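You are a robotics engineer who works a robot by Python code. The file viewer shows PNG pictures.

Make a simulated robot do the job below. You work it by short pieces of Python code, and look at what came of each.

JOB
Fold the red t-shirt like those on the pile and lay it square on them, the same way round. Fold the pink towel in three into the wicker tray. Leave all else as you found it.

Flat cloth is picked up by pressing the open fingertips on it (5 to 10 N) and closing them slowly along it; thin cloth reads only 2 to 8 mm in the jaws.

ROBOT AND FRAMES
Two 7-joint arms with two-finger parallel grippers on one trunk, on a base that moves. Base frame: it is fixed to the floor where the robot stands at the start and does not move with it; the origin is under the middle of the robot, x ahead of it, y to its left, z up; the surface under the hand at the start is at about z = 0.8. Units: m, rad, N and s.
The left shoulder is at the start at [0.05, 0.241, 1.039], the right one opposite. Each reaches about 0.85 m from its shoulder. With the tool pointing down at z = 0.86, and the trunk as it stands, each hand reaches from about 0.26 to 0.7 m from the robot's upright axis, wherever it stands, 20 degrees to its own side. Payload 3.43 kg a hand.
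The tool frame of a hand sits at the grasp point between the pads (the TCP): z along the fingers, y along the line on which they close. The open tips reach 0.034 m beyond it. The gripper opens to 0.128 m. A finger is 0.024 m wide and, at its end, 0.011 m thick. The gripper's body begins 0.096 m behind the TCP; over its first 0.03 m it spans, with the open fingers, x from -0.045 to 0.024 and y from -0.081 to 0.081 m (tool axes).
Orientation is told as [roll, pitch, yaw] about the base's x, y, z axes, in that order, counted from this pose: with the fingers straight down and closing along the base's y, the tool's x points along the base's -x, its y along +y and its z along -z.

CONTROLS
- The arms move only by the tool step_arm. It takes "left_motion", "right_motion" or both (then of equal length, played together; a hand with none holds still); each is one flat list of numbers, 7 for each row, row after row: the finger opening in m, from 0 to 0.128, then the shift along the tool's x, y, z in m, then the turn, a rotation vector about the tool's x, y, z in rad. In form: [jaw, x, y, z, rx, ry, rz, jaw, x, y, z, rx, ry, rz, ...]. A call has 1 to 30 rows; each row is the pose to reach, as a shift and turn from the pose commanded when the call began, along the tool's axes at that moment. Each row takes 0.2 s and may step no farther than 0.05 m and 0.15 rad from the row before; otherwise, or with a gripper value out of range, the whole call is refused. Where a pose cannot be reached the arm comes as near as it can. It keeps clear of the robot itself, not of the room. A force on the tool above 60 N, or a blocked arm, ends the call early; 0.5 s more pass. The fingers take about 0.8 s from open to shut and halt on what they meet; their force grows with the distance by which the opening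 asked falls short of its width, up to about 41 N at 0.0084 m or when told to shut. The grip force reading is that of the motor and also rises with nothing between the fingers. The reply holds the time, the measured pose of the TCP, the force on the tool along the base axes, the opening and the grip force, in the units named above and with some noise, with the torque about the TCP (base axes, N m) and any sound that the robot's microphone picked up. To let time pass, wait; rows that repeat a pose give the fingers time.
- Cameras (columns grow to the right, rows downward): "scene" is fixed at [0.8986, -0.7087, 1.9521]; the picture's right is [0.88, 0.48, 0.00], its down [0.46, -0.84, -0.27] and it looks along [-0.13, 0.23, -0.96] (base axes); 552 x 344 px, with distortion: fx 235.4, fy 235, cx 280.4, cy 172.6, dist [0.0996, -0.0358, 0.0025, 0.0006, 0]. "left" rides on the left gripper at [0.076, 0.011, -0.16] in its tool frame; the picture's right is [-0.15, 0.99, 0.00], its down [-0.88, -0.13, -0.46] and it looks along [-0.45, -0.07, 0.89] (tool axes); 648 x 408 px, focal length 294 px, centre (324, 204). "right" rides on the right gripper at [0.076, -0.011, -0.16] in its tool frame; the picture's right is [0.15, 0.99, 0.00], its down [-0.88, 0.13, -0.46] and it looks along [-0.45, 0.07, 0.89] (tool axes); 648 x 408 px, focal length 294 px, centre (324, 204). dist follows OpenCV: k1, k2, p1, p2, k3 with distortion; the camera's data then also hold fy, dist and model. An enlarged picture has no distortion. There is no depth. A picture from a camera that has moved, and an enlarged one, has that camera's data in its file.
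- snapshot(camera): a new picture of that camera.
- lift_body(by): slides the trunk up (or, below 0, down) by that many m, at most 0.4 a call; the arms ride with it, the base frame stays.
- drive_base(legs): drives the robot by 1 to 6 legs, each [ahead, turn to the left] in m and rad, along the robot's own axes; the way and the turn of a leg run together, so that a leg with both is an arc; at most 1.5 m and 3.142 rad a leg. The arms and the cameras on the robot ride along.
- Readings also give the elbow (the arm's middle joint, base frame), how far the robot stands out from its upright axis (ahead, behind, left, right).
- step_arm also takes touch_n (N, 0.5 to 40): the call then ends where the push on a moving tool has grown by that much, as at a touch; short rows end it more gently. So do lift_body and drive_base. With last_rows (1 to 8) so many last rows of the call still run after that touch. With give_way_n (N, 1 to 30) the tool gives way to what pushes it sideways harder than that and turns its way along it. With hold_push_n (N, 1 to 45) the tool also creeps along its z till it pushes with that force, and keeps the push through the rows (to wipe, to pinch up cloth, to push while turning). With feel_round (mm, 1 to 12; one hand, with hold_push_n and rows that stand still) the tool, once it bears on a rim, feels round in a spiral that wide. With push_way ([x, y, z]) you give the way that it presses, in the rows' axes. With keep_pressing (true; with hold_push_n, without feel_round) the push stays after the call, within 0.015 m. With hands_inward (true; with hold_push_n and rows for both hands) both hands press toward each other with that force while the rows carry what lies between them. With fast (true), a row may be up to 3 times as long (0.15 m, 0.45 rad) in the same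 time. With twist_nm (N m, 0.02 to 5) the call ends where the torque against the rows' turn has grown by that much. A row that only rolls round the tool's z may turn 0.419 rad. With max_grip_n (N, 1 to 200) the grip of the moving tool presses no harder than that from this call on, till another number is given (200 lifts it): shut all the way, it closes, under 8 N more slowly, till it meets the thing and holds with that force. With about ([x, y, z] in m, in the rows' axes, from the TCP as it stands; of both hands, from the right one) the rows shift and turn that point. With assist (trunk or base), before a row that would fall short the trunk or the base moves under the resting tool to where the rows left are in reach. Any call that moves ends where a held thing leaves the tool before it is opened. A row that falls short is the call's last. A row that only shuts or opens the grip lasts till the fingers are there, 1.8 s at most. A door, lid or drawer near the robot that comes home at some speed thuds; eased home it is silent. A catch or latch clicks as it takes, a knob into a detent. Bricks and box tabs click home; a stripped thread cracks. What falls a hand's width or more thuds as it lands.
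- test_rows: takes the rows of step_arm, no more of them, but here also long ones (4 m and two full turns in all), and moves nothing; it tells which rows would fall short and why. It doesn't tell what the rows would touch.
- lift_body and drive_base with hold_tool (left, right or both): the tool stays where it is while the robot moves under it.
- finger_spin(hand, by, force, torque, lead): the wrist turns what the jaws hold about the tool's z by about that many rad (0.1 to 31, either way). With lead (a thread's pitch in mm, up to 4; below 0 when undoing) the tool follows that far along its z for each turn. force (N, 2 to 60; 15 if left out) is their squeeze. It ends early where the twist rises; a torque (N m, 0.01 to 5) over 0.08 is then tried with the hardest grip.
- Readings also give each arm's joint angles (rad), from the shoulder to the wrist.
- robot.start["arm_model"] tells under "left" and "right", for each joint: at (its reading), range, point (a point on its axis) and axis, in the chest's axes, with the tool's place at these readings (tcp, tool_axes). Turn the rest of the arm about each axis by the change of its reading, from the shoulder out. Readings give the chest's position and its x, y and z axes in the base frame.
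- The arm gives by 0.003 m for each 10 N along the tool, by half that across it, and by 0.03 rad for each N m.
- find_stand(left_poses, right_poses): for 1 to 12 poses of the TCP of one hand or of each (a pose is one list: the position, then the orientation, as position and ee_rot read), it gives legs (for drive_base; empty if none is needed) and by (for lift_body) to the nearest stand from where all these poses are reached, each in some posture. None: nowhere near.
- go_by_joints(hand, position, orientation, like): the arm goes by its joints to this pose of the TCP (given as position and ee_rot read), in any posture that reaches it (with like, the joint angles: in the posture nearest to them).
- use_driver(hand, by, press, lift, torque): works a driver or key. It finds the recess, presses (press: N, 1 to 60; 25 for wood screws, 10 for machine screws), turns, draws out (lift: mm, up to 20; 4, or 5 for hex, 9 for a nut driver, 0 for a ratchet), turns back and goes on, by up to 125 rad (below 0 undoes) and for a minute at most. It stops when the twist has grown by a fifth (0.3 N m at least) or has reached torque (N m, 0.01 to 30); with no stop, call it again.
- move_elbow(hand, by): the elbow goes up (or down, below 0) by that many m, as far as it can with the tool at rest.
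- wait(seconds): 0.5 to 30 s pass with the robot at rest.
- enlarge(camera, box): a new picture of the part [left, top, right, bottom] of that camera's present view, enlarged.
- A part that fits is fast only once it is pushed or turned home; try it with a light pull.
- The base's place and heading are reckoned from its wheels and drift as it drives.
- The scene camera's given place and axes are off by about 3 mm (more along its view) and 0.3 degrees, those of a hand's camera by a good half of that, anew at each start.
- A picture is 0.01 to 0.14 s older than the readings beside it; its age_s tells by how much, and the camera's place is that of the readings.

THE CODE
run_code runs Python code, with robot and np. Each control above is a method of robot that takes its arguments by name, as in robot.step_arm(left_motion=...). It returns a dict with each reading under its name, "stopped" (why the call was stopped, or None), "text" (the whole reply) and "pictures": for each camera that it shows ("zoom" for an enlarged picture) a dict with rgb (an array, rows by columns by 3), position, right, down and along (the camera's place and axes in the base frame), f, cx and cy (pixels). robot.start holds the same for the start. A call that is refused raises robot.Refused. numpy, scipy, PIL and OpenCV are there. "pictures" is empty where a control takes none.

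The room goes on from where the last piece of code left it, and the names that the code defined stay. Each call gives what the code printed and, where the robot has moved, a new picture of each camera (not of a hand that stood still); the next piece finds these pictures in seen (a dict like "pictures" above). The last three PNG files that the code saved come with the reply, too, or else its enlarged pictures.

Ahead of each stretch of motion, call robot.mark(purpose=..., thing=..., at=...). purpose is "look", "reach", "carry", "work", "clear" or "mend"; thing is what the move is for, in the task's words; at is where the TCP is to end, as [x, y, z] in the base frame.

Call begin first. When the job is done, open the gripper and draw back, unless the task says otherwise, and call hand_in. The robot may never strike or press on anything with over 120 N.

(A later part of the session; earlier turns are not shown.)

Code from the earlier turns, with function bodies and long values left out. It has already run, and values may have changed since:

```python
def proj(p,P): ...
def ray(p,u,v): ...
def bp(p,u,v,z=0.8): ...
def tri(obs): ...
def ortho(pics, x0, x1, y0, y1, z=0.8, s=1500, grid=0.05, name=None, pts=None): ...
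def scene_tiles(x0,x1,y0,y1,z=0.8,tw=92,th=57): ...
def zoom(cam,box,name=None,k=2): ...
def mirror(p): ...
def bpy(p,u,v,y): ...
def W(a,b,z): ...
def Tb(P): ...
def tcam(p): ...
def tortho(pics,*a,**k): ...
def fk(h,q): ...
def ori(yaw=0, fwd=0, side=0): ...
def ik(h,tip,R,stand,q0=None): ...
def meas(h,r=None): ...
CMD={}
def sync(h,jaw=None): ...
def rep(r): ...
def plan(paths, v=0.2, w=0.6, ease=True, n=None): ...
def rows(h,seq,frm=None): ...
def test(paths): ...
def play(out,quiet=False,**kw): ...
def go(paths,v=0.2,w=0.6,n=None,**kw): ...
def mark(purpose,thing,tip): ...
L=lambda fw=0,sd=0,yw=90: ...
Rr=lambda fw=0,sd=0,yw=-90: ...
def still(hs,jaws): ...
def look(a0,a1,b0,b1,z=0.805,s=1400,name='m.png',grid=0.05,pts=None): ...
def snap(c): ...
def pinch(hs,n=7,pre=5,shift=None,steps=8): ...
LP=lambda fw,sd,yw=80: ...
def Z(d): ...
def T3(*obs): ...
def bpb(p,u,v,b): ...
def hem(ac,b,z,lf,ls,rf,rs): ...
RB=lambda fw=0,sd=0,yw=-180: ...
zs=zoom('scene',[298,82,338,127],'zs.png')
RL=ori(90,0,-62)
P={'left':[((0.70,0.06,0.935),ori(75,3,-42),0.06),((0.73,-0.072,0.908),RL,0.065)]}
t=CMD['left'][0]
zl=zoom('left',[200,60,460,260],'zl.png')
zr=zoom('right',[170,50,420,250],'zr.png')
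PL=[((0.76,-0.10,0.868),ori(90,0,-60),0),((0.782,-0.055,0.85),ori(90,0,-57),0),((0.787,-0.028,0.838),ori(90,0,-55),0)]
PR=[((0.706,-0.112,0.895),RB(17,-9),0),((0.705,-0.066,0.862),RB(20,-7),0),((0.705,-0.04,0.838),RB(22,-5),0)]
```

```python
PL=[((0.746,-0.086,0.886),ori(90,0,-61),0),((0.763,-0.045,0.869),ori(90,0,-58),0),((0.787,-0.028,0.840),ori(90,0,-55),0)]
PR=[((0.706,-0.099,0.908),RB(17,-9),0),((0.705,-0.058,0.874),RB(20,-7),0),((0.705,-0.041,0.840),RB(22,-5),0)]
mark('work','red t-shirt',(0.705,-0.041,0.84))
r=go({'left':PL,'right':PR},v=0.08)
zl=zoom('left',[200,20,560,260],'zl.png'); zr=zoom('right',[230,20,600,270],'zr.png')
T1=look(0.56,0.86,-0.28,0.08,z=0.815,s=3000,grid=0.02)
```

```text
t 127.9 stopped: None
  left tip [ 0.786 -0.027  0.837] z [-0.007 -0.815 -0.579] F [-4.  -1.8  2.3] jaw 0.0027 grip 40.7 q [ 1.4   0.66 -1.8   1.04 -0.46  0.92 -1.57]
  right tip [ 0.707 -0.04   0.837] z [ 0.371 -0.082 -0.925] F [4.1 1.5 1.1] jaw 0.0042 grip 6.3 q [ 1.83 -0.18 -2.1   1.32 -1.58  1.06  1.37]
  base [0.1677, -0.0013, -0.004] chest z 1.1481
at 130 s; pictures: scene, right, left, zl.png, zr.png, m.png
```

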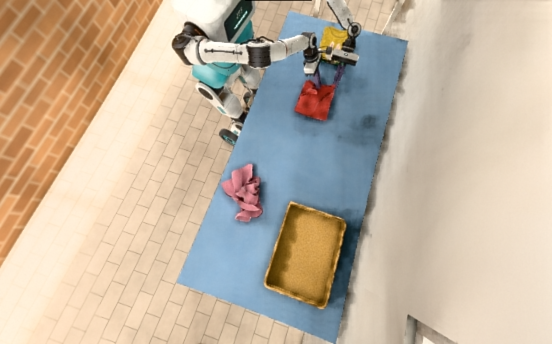

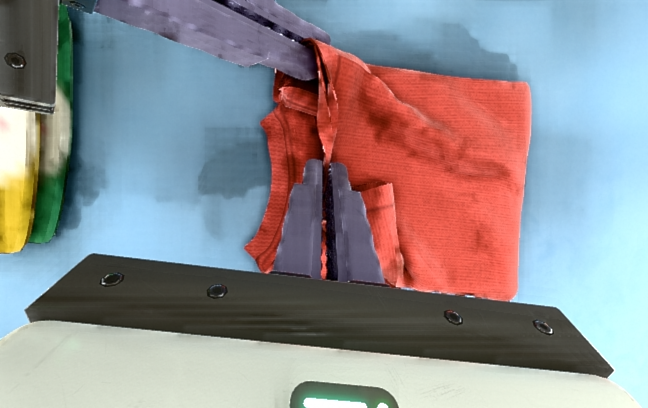

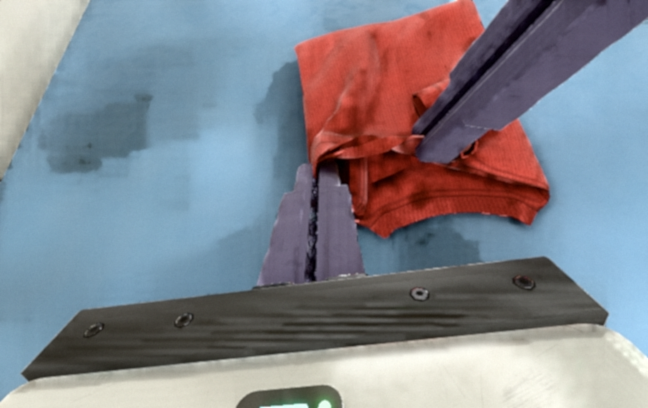

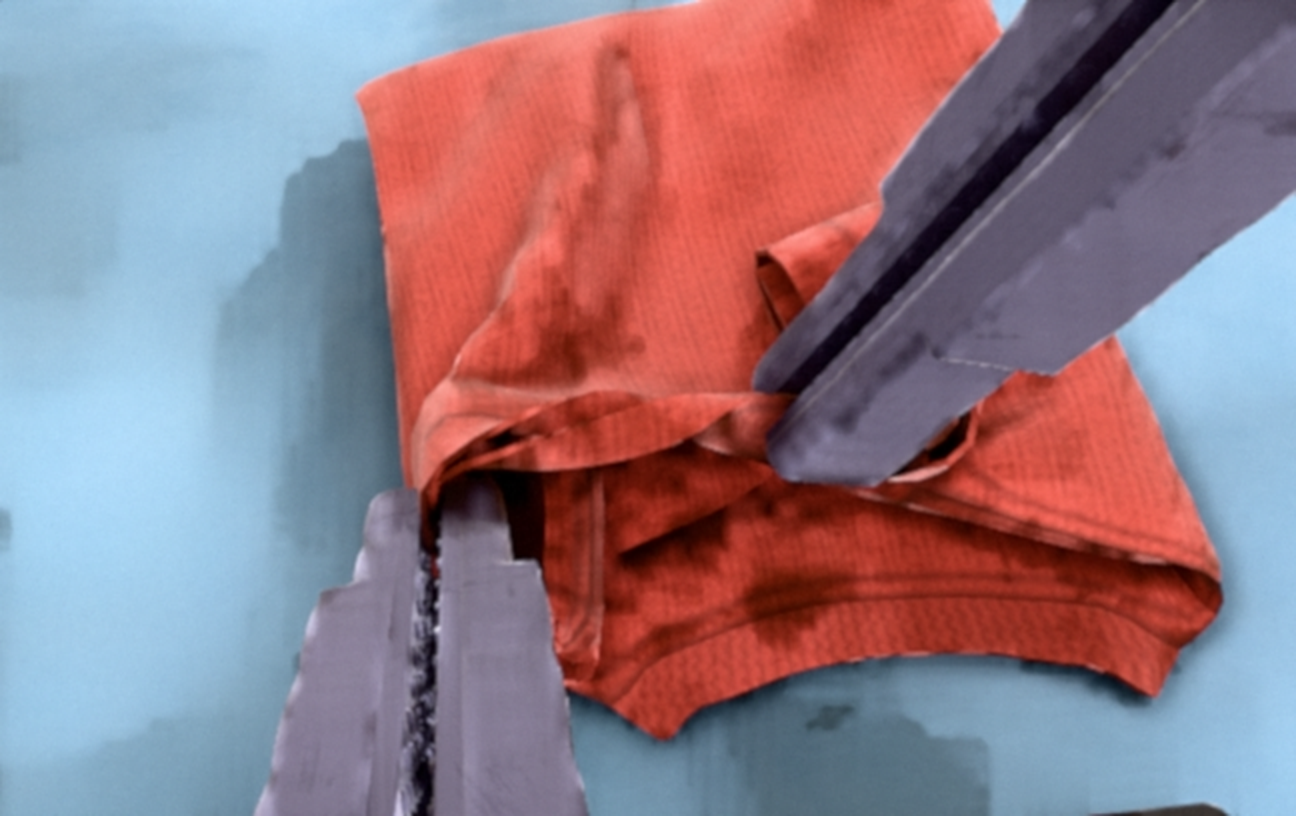

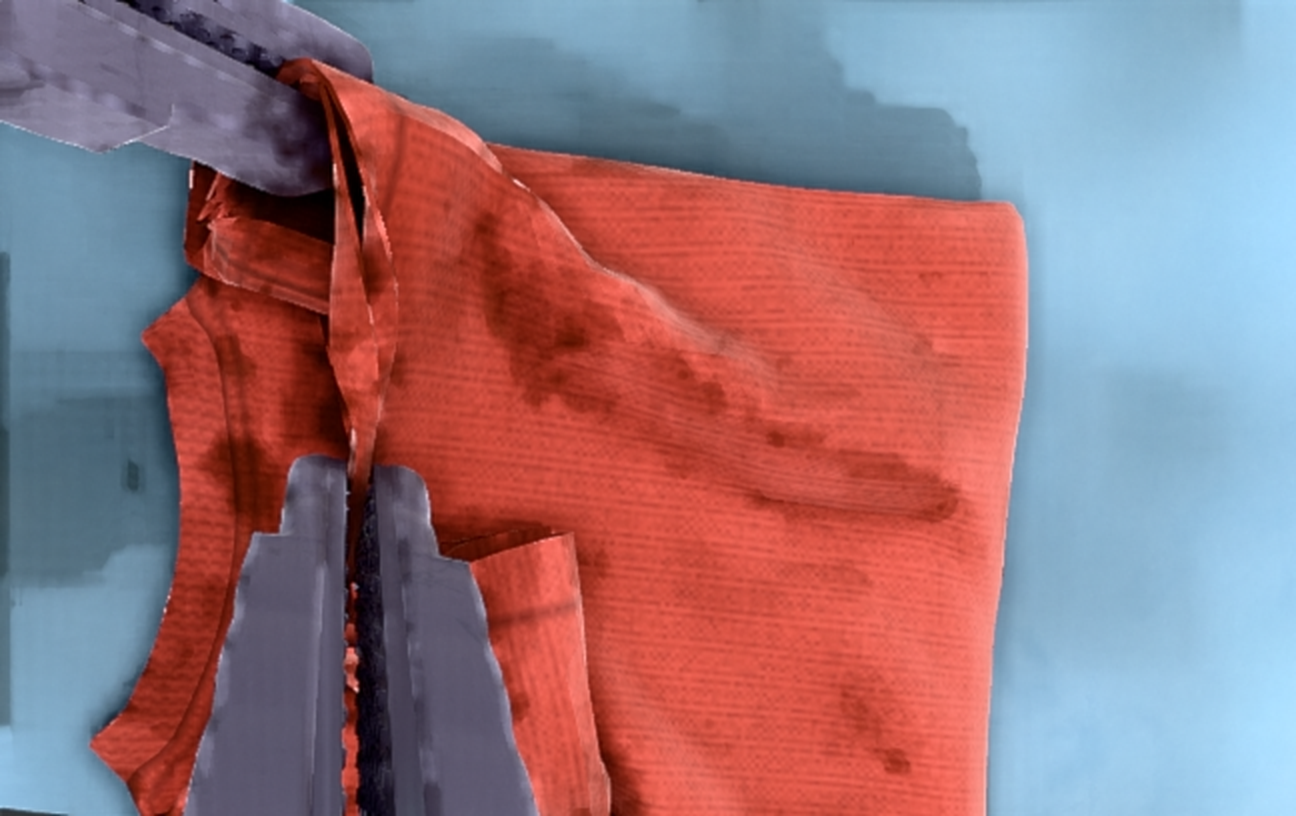

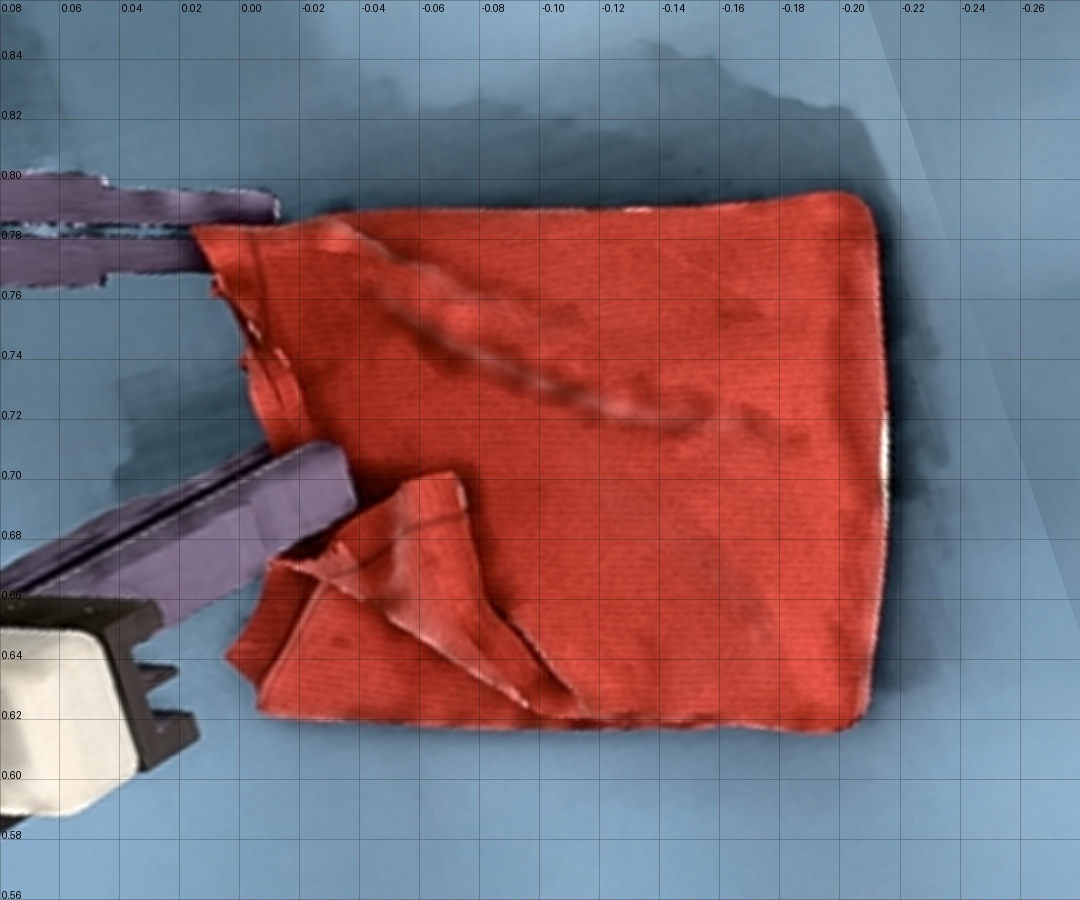

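```python
mark('clear','red t-shirt',(0.70,-0.01,0.85))
Rq=RB(22,-5)
s=[((0.707,-0.039,0.832),Rq,0.0),((0.708,-0.034,0.831),Rq,0.014),((0.709,-0.026,0.831),Rq,0.026),((0.709,-0.014,0.831),Rq,0.026),((0.709,-0.002,0.831),Rq,0.026),((0.707,0.002,0.842),Rq,0.026),((0.704,-0.002,0.862),Rq,0.028)]
r=play({'right':[(np.array(t),R,j) for t,R,j in s]},quiet=True)
mark('mend','red t-shirt',(0.695,-0.075,0.865))
r=go({'right':[((0.699,-0.04,0.878),RB(20,-2),0.036),((0.695,-0.075,0.872),RB(17,0),0.044)]},v=0.12)
zl=zoom('left',[300,0,580,260],'zl.png'); zr=zoom('right',[200,70,480,270],'zr.png')
T1=look(0.56,0.86,-0.28,0.08,z=0.825,s=3000,grid=0.02)
```

```text
t 134.3 stopped: None
  left tip [ 0.788 -0.028  0.837] z [ 0.001 -0.817 -0.577] F [ 1.5 -2.   2.3] jaw 0.0027 grip 40.9 q [ 1.39  0.66 -1.8   1.04 -0.46  0.91 -1.57]
  right tip [ 0.695 -0.074  0.868] z [ 0.282  0.004 -0.959] F [ 0.6  1.9 -0.6] jaw 0.0422 grip 0.2 q [ 1.82  0.04 -1.96  1.43 -1.54  1.13  1.22]
  base [0.1677, -0.0013, -0.004] chest z 1.1487
at 134 s; pictures: scene, right, zl.png, zr.png, m.png
```

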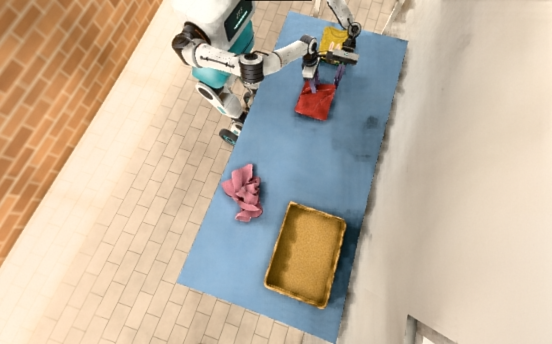

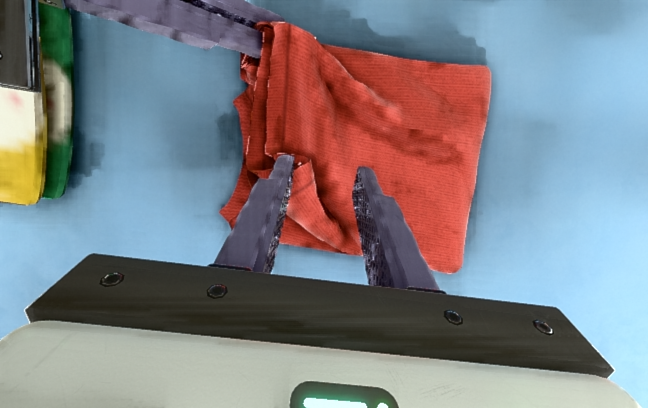

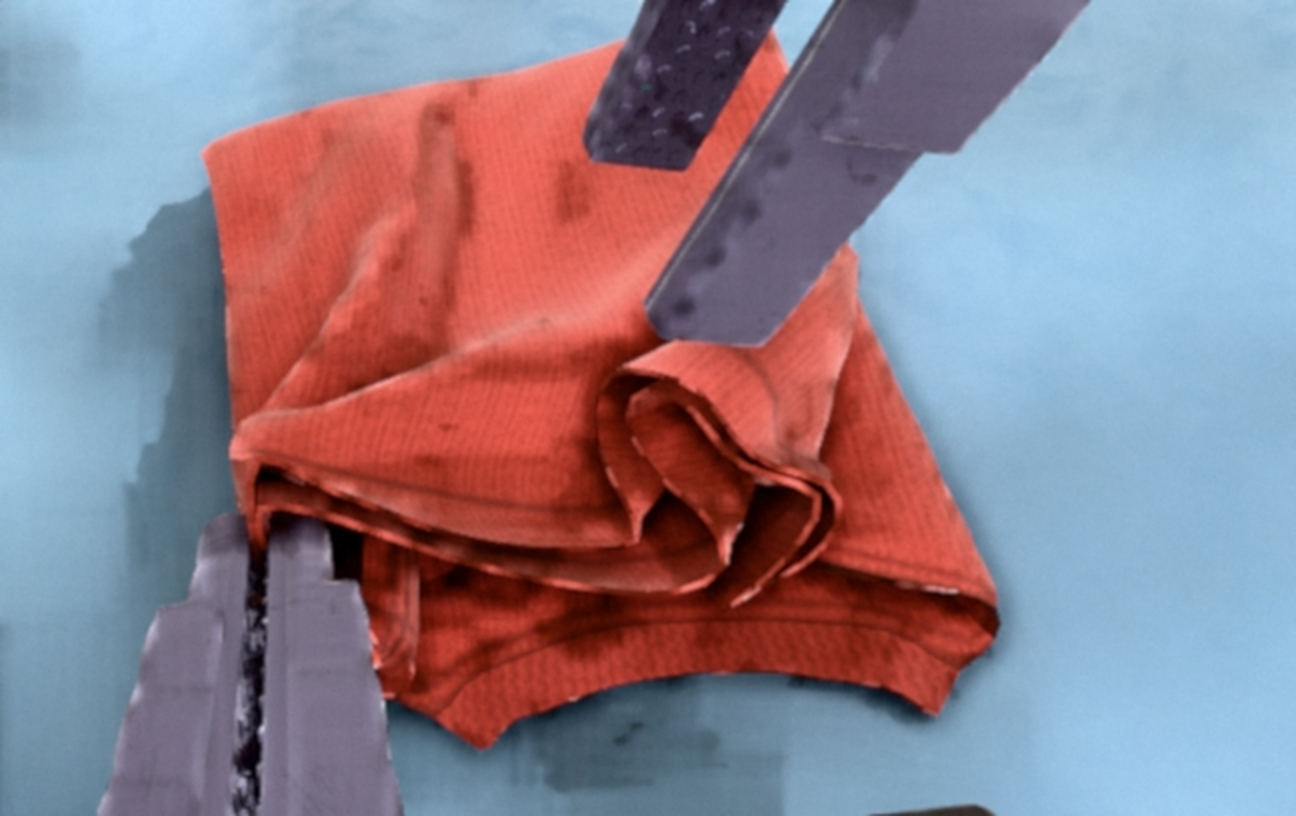

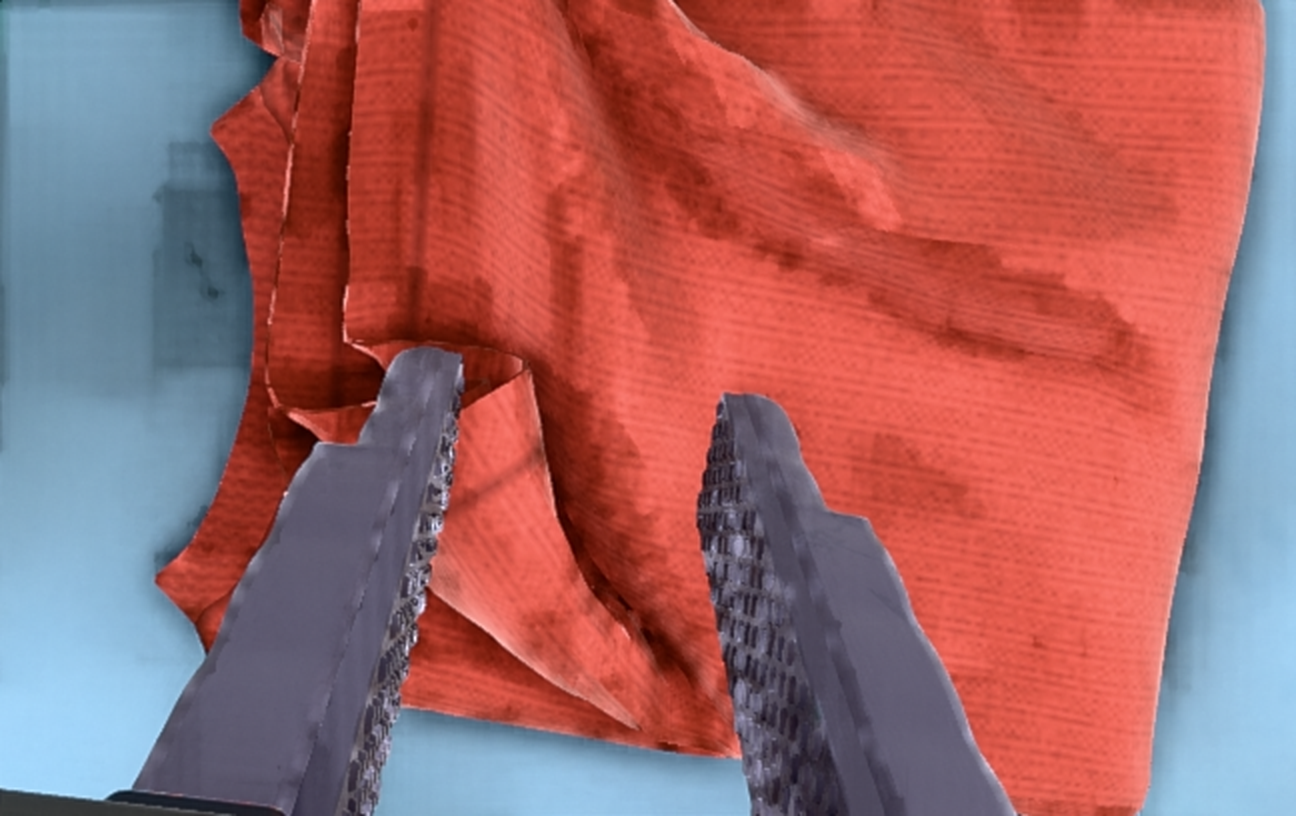

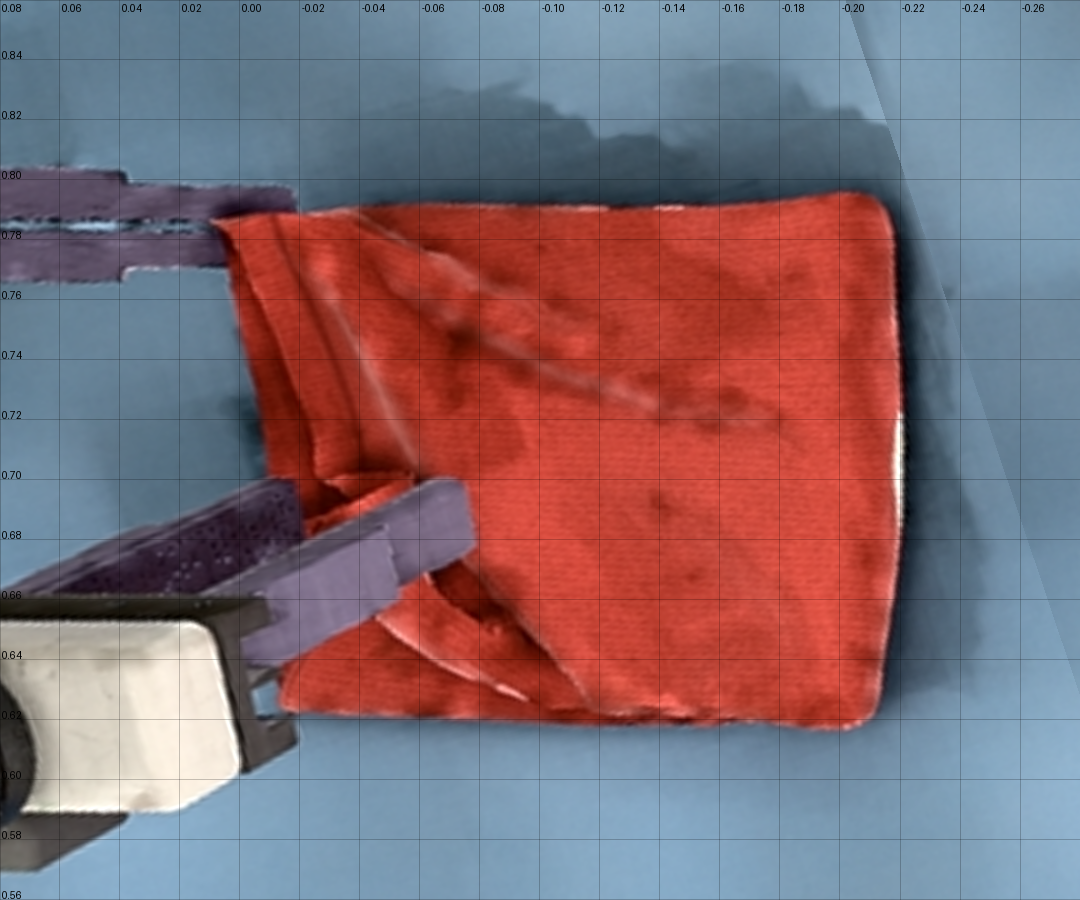

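```python
print('apex',T3((zl,622,370),(zr,525,365)))
print('hem foot',T3((zl,638,540),(zr,346,340)))
print('inner foot',T3((zl,725,562),(zr,278,405)))
print('near end',T3((zl,850,248),(zr,637,727)))
for z in (0.835,0.845,0.855): print(z,Tb(bp(zl,680/2,380/2,z)),Tb(bp(zl,830/2,490/2,z)),Tb(bp(zl,735/2,605/2,z)),Tb(bp(zr,555/2,520/2,z)))
```

```text
apex (array([ 0.705, -0.063,  0.84 ]), [array([2.1, 0.3]), array([ 1.3, -2.2])])
hem foot (array([ 0.706, -0.027,  0.823]), [array([5.3, 0.8]), array([ 2.9, -5. ])])
inner foot (array([ 0.691, -0.015,  0.828]), [array([5.5, 0.8]), array([ 3. , -4.7])])
near end (array([ 0.636, -0.098,  0.833]), [array([ 8. , -0.3]), array([ 4.4, -7.1])])
0.835 [ 0.692 -0.062  0.835] [ 0.67  -0.026  0.835] [ 0.697 -0.002  0.835] [ 0.674 -0.073  0.835]
0.845 [ 0.697 -0.054  0.845] [ 0.676 -0.02   0.845] [0.702 0.003 0.845] [ 0.676 -0.073  0.845]
0.855 [ 0.701 -0.045  0.855] [ 0.682 -0.013  0.855] [0.706 0.008 0.855] [ 0.677 -0.072  0.855]
at 134 s; pictures: none, as the robot has not moved
```

```python
Rp=Z(45)@ori(-180,8,0)
mark('mend','red t-shirt',(0.684,-0.058,0.829))
P={'right':[((0.686,-0.061,0.862),Rp,0.044),((0.685,-0.059,0.832),Rp,0.044)]}
test(P)
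r=go(P,v=0.08,quiet=True)
t=CMD['right'][0]
r=play({'right':[(t,Rp,j) for j in (0.036,0.028,0.02,0.012,0.0,0.0)]})
zl=zoom('left',[300,0,580,260],'zl.png'); zr=zoom('right',[200,70,480,270],'zr.png')
```

```text
every row is in reach
t 143.9 stopped: None
  left tip [ 0.788 -0.028  0.838] z [ 0.001 -0.817 -0.577] F [ 1.1 -1.6  2.5] jaw 0.0027 grip 41.1 q [ 1.39  0.66 -1.8   1.04 -0.46  0.91 -1.57]
  right tip [ 0.685 -0.058  0.829] z [ 0.09   0.099 -0.991] F [0.5 0.  0.5] jaw 0.0042 grip 13.6 q [ 1.65  0.01 -1.87  1.21 -1.41  1.19  0.21]
  base [0.1677, -0.0013, -0.004] chest z 1.1487
at 144 s; pictures: scene, right, zl.png, zr.png
```

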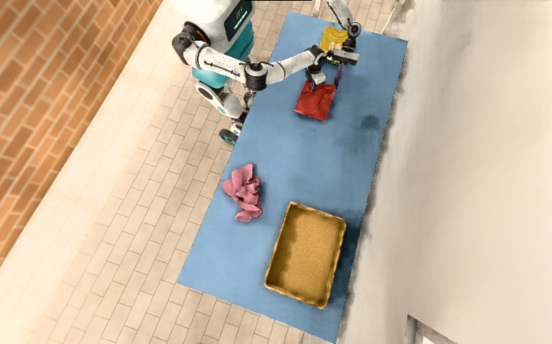

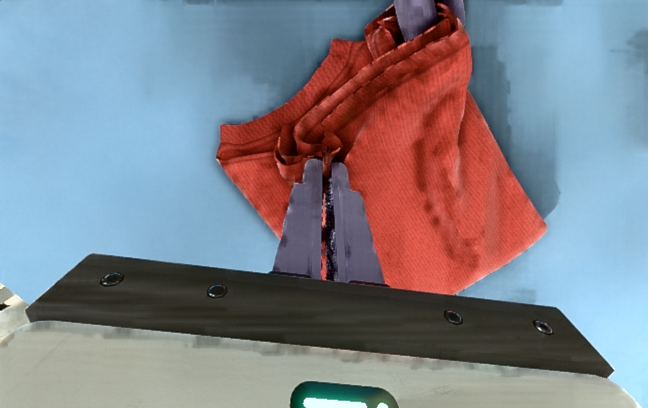

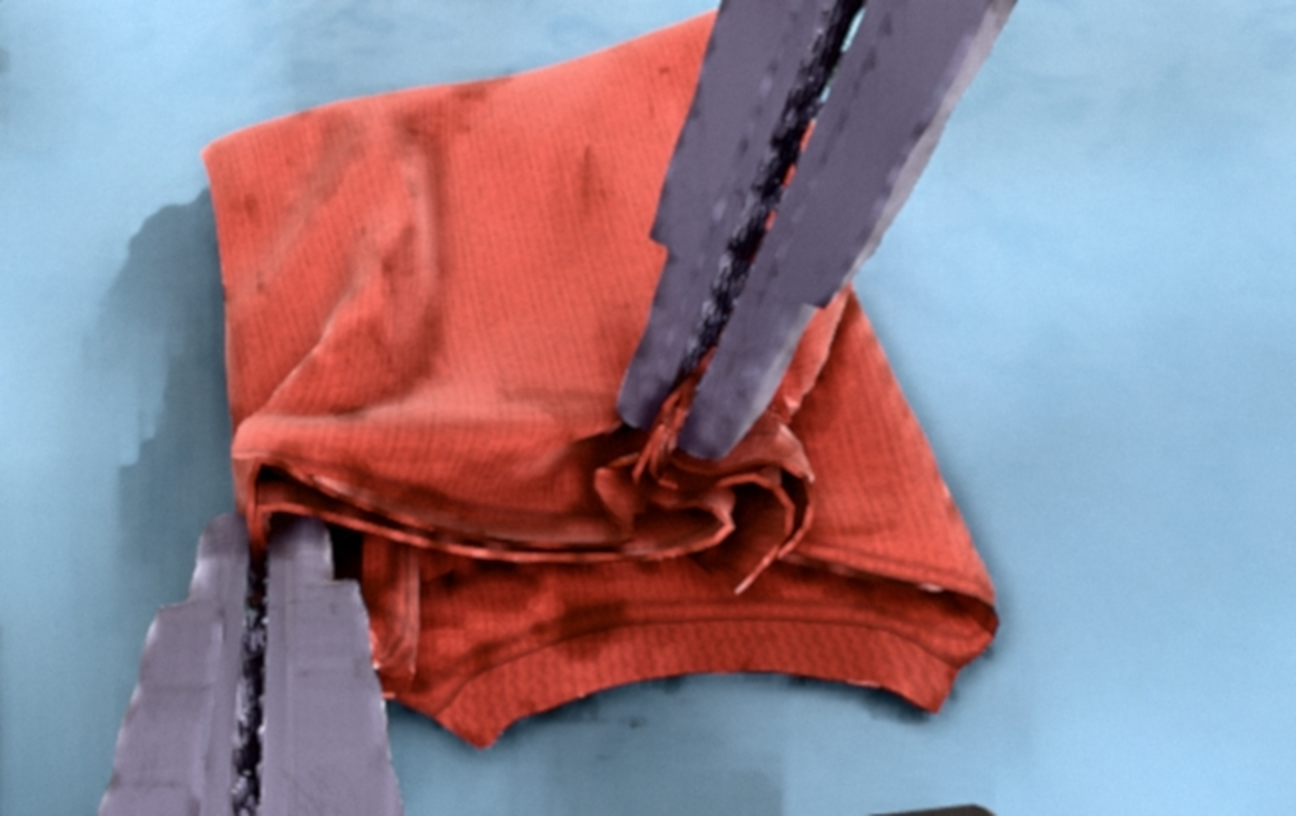

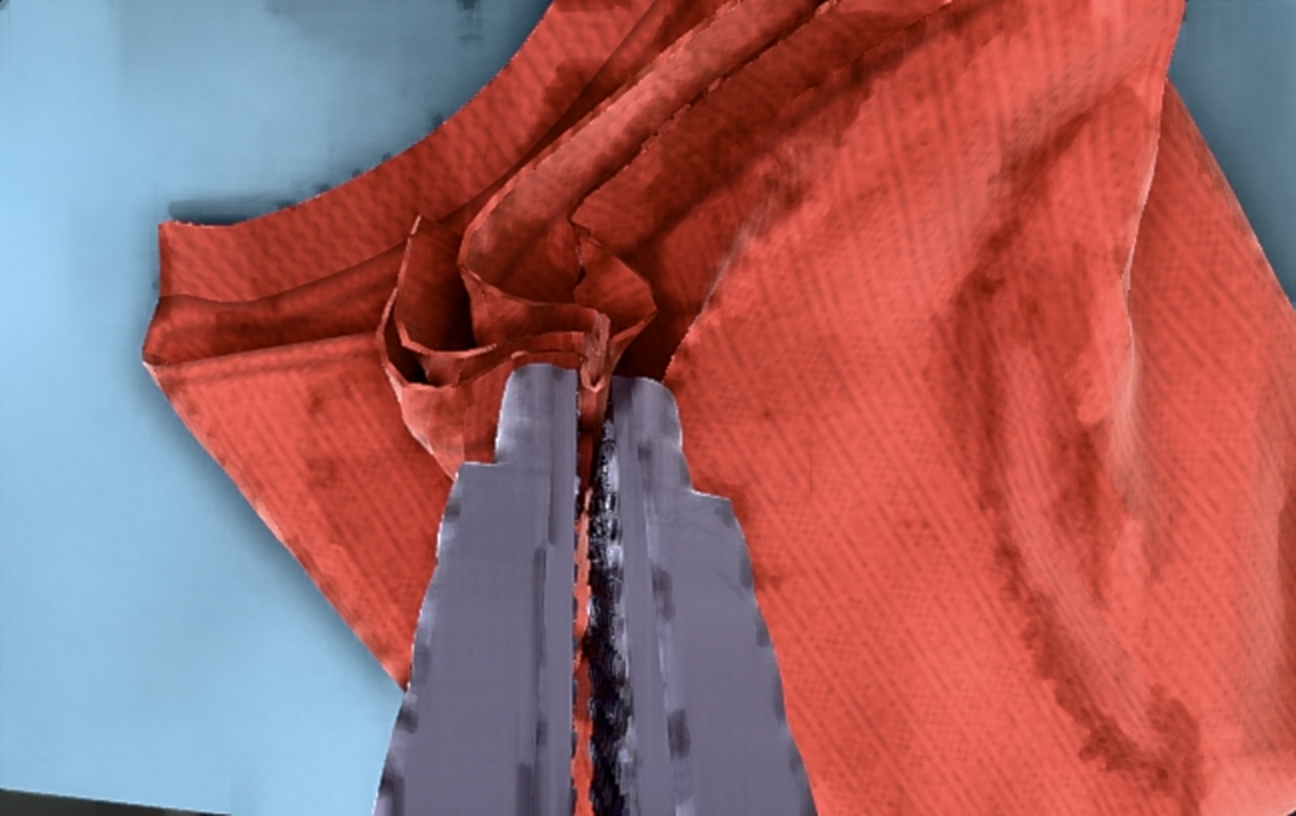

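```python
mark('mend','red t-shirt',(0.637,-0.028,0.826))
P={'right':[((0.678,-0.052,0.85),Z(55)@ori(-180,10,0),0),((0.652,-0.036,0.848),ori(-105,22,5),0),((0.637,-0.028,0.827),ori(-90,35,8),0)]}
test(P)
r=go(P,v=0.07,w=0.5)
zl=zoom('left',[300,0,600,260],'zl.png'); zr=zoom('right',[200,40,560,280],'zr.png')
T1=look(0.56,0.86,-0.28,0.08,z=0.82,s=3000,grid=0.02)
```

```text
every row is in reach
t 146.8 stopped: None
  left tip [ 0.787 -0.028  0.837] z [-0.002 -0.816 -0.578] F [-1.  -0.8  2.5] jaw 0.0027 grip 41.1 q [ 1.39  0.66 -1.8   1.04 -0.46  0.92 -1.57]
  right tip [ 0.638 -0.026  0.825] z [ 0.566  0.142 -0.812] F [2.8 0.8 0.7] jaw 0.0042 grip 14.5 q [ 1.78  0.02 -2.11  1.89 -2.26  1.    0.42]
  base [0.1677, -0.0013, -0.004] chest z 1.1486
at 149 s; pictures: scene, right, zl.png, zr.png, m.png
```

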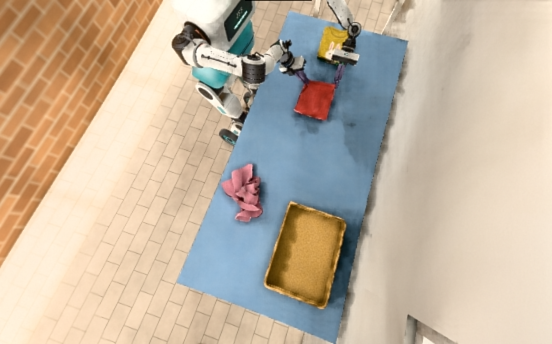

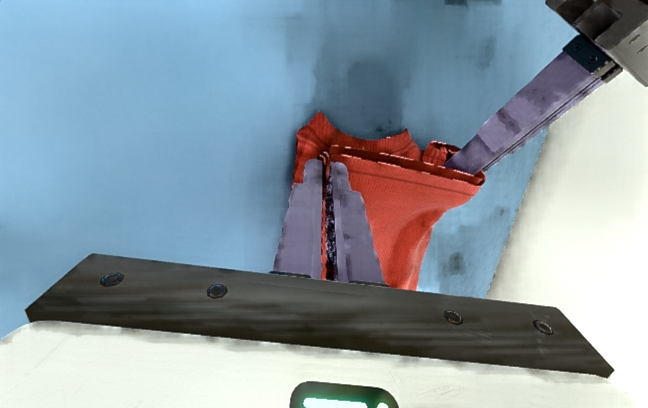

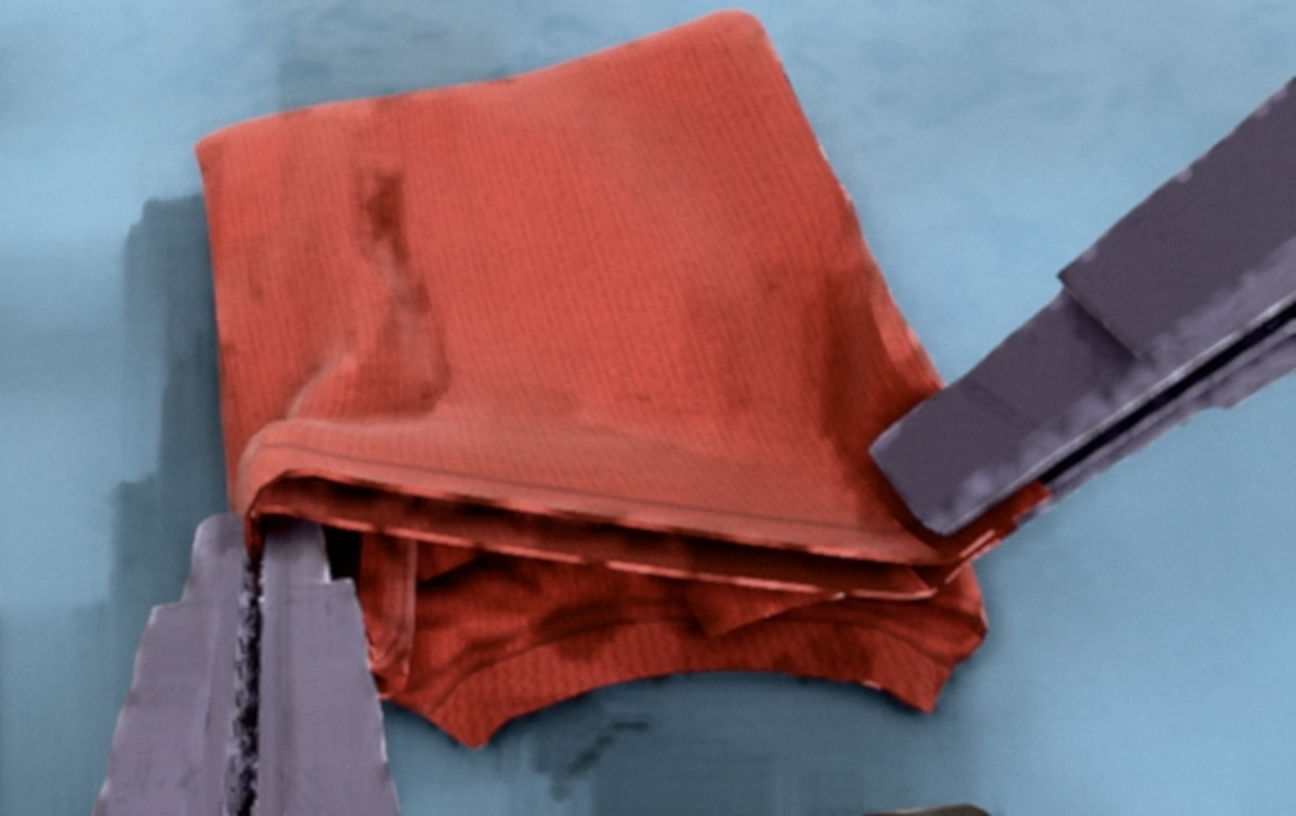

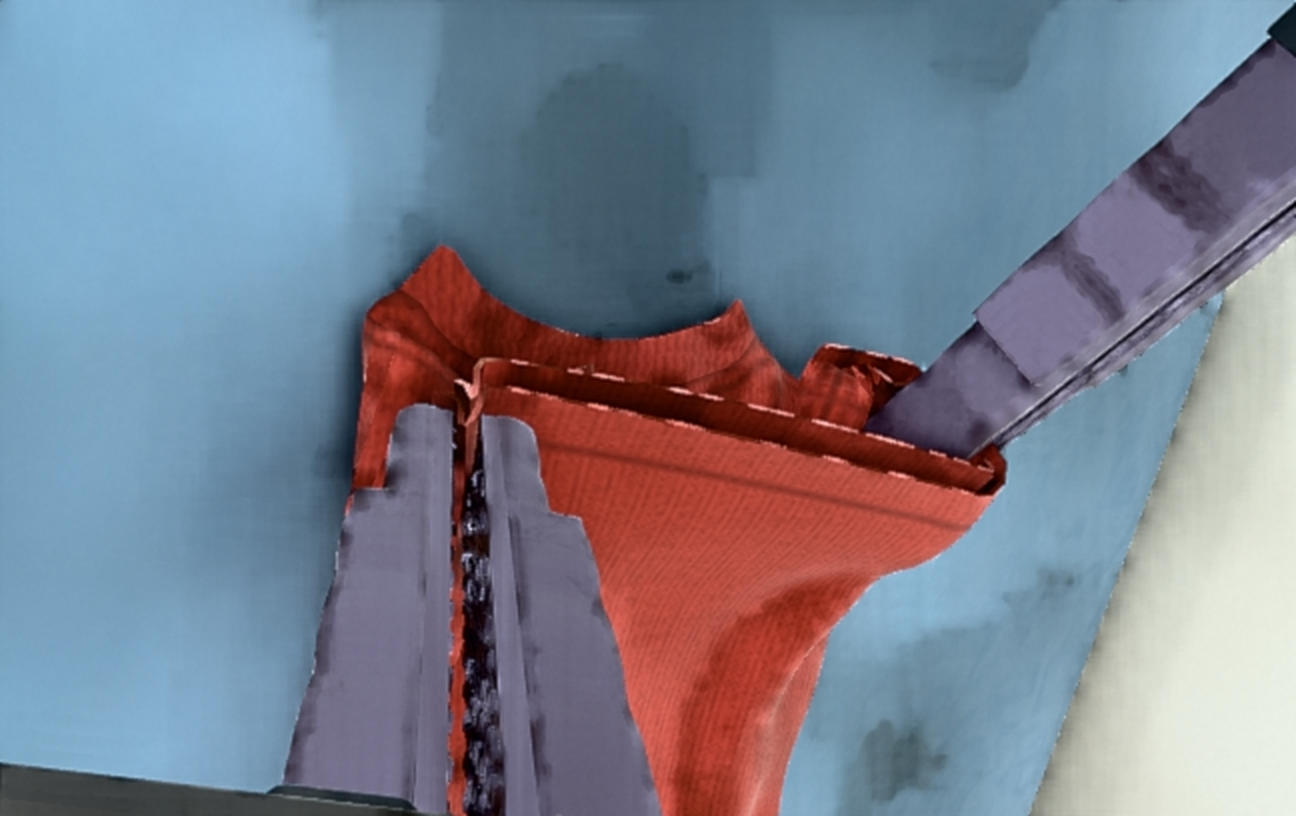

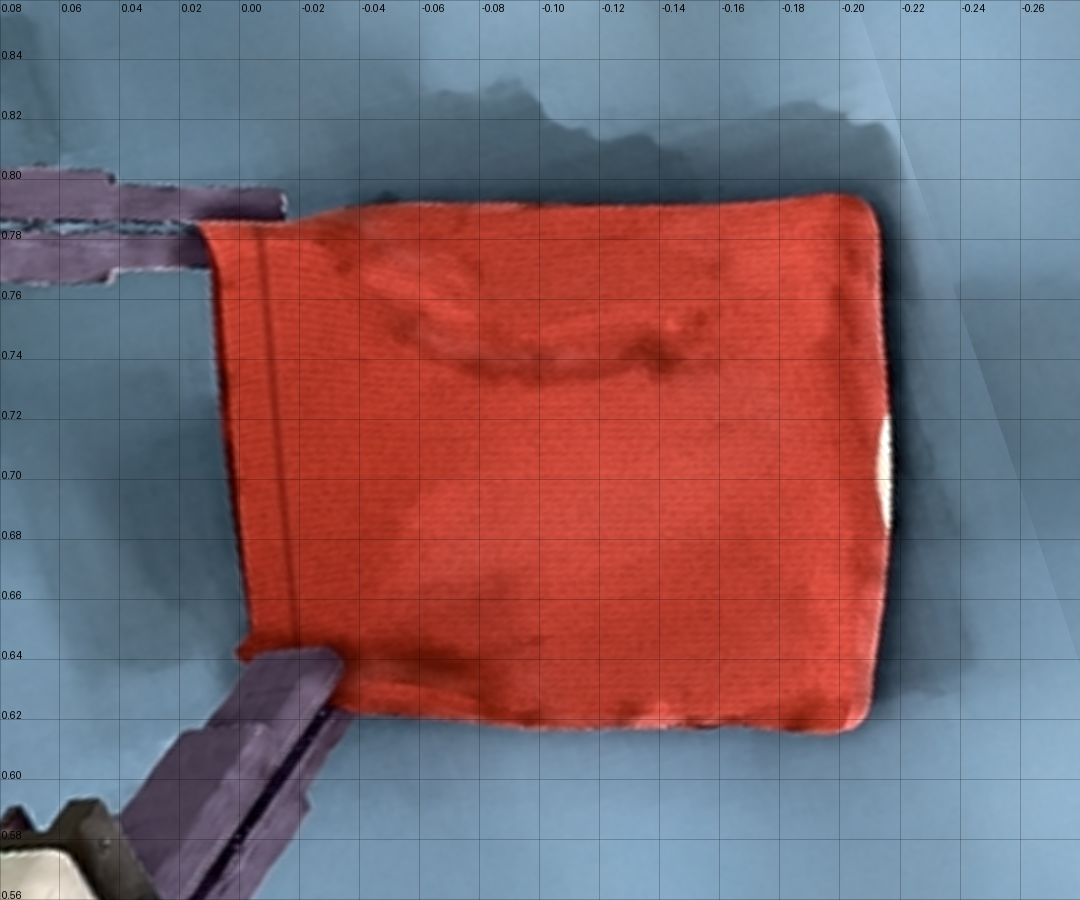

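```python
mark('clear','red t-shirt',(0.60,-0.035,0.88))
RL=CMD['left'][1]; RR=CMD['right'][1]; tl=np.array([0.786,-0.028,0.831]); tr=np.array([0.637,-0.028,0.823])
sl=[(tl,RL,0.0),(tl+[0.002,0,0],RL,0.014),(tl+[0.003,0,0],RL,0.016),(tl+[0.003,0.008,0.002],RL,0.016),(tl+[0.003,0.022,0.007],RL,0.016),(tl+[0.003,0.038,0.016],RL,0.016),(tl+[0.002,0.055,0.034],RL,0.018),(tl+[0,0.068,0.056],RL,0.02)]
sr=[(tr,RR,0.0),(tr+[-0.002,0,0],RR,0.014),(tr+[-0.004,0,0],RR,0.02),(tr+[-0.011,0,0.002],RR,0.02),(tr+[-0.022,-0.001,0.007],RR,0.02),(tr+[-0.033,-0.003,0.018],RR,0.022),(tr+[-0.04,-0.006,0.036],RR,0.03),(tr+[-0.042,-0.01,0.056],RR,0.04)]
r=play({'left':sl,'right':sr})
zl=zoom('left',[240,0,560,260],'zl.png')
T1=look(0.56,0.86,-0.28,0.08,z=0.82,s=3000,grid=0.02)
```

```text
t 151.7 stopped: None
  left tip [0.787 0.041 0.885] z [-0.001 -0.816 -0.578] F [-0.2 -1.4  2.4] jaw 0.0198 grip 0.1 q [ 1.49  0.82 -1.82  1.1  -0.46  1.04 -1.57]
  right tip [ 0.595 -0.037  0.876] z [ 0.562  0.141 -0.815] F [-0.2  0.8 -1.8] jaw 0.0403 grip 0.1 q [ 1.91  0.08 -2.02  2.09 -2.17  1.1   0.46]
  base [0.1677, -0.0013, -0.004] chest z 1.15
at 152 s; pictures: scene, right, left, zl.png, m.png
```

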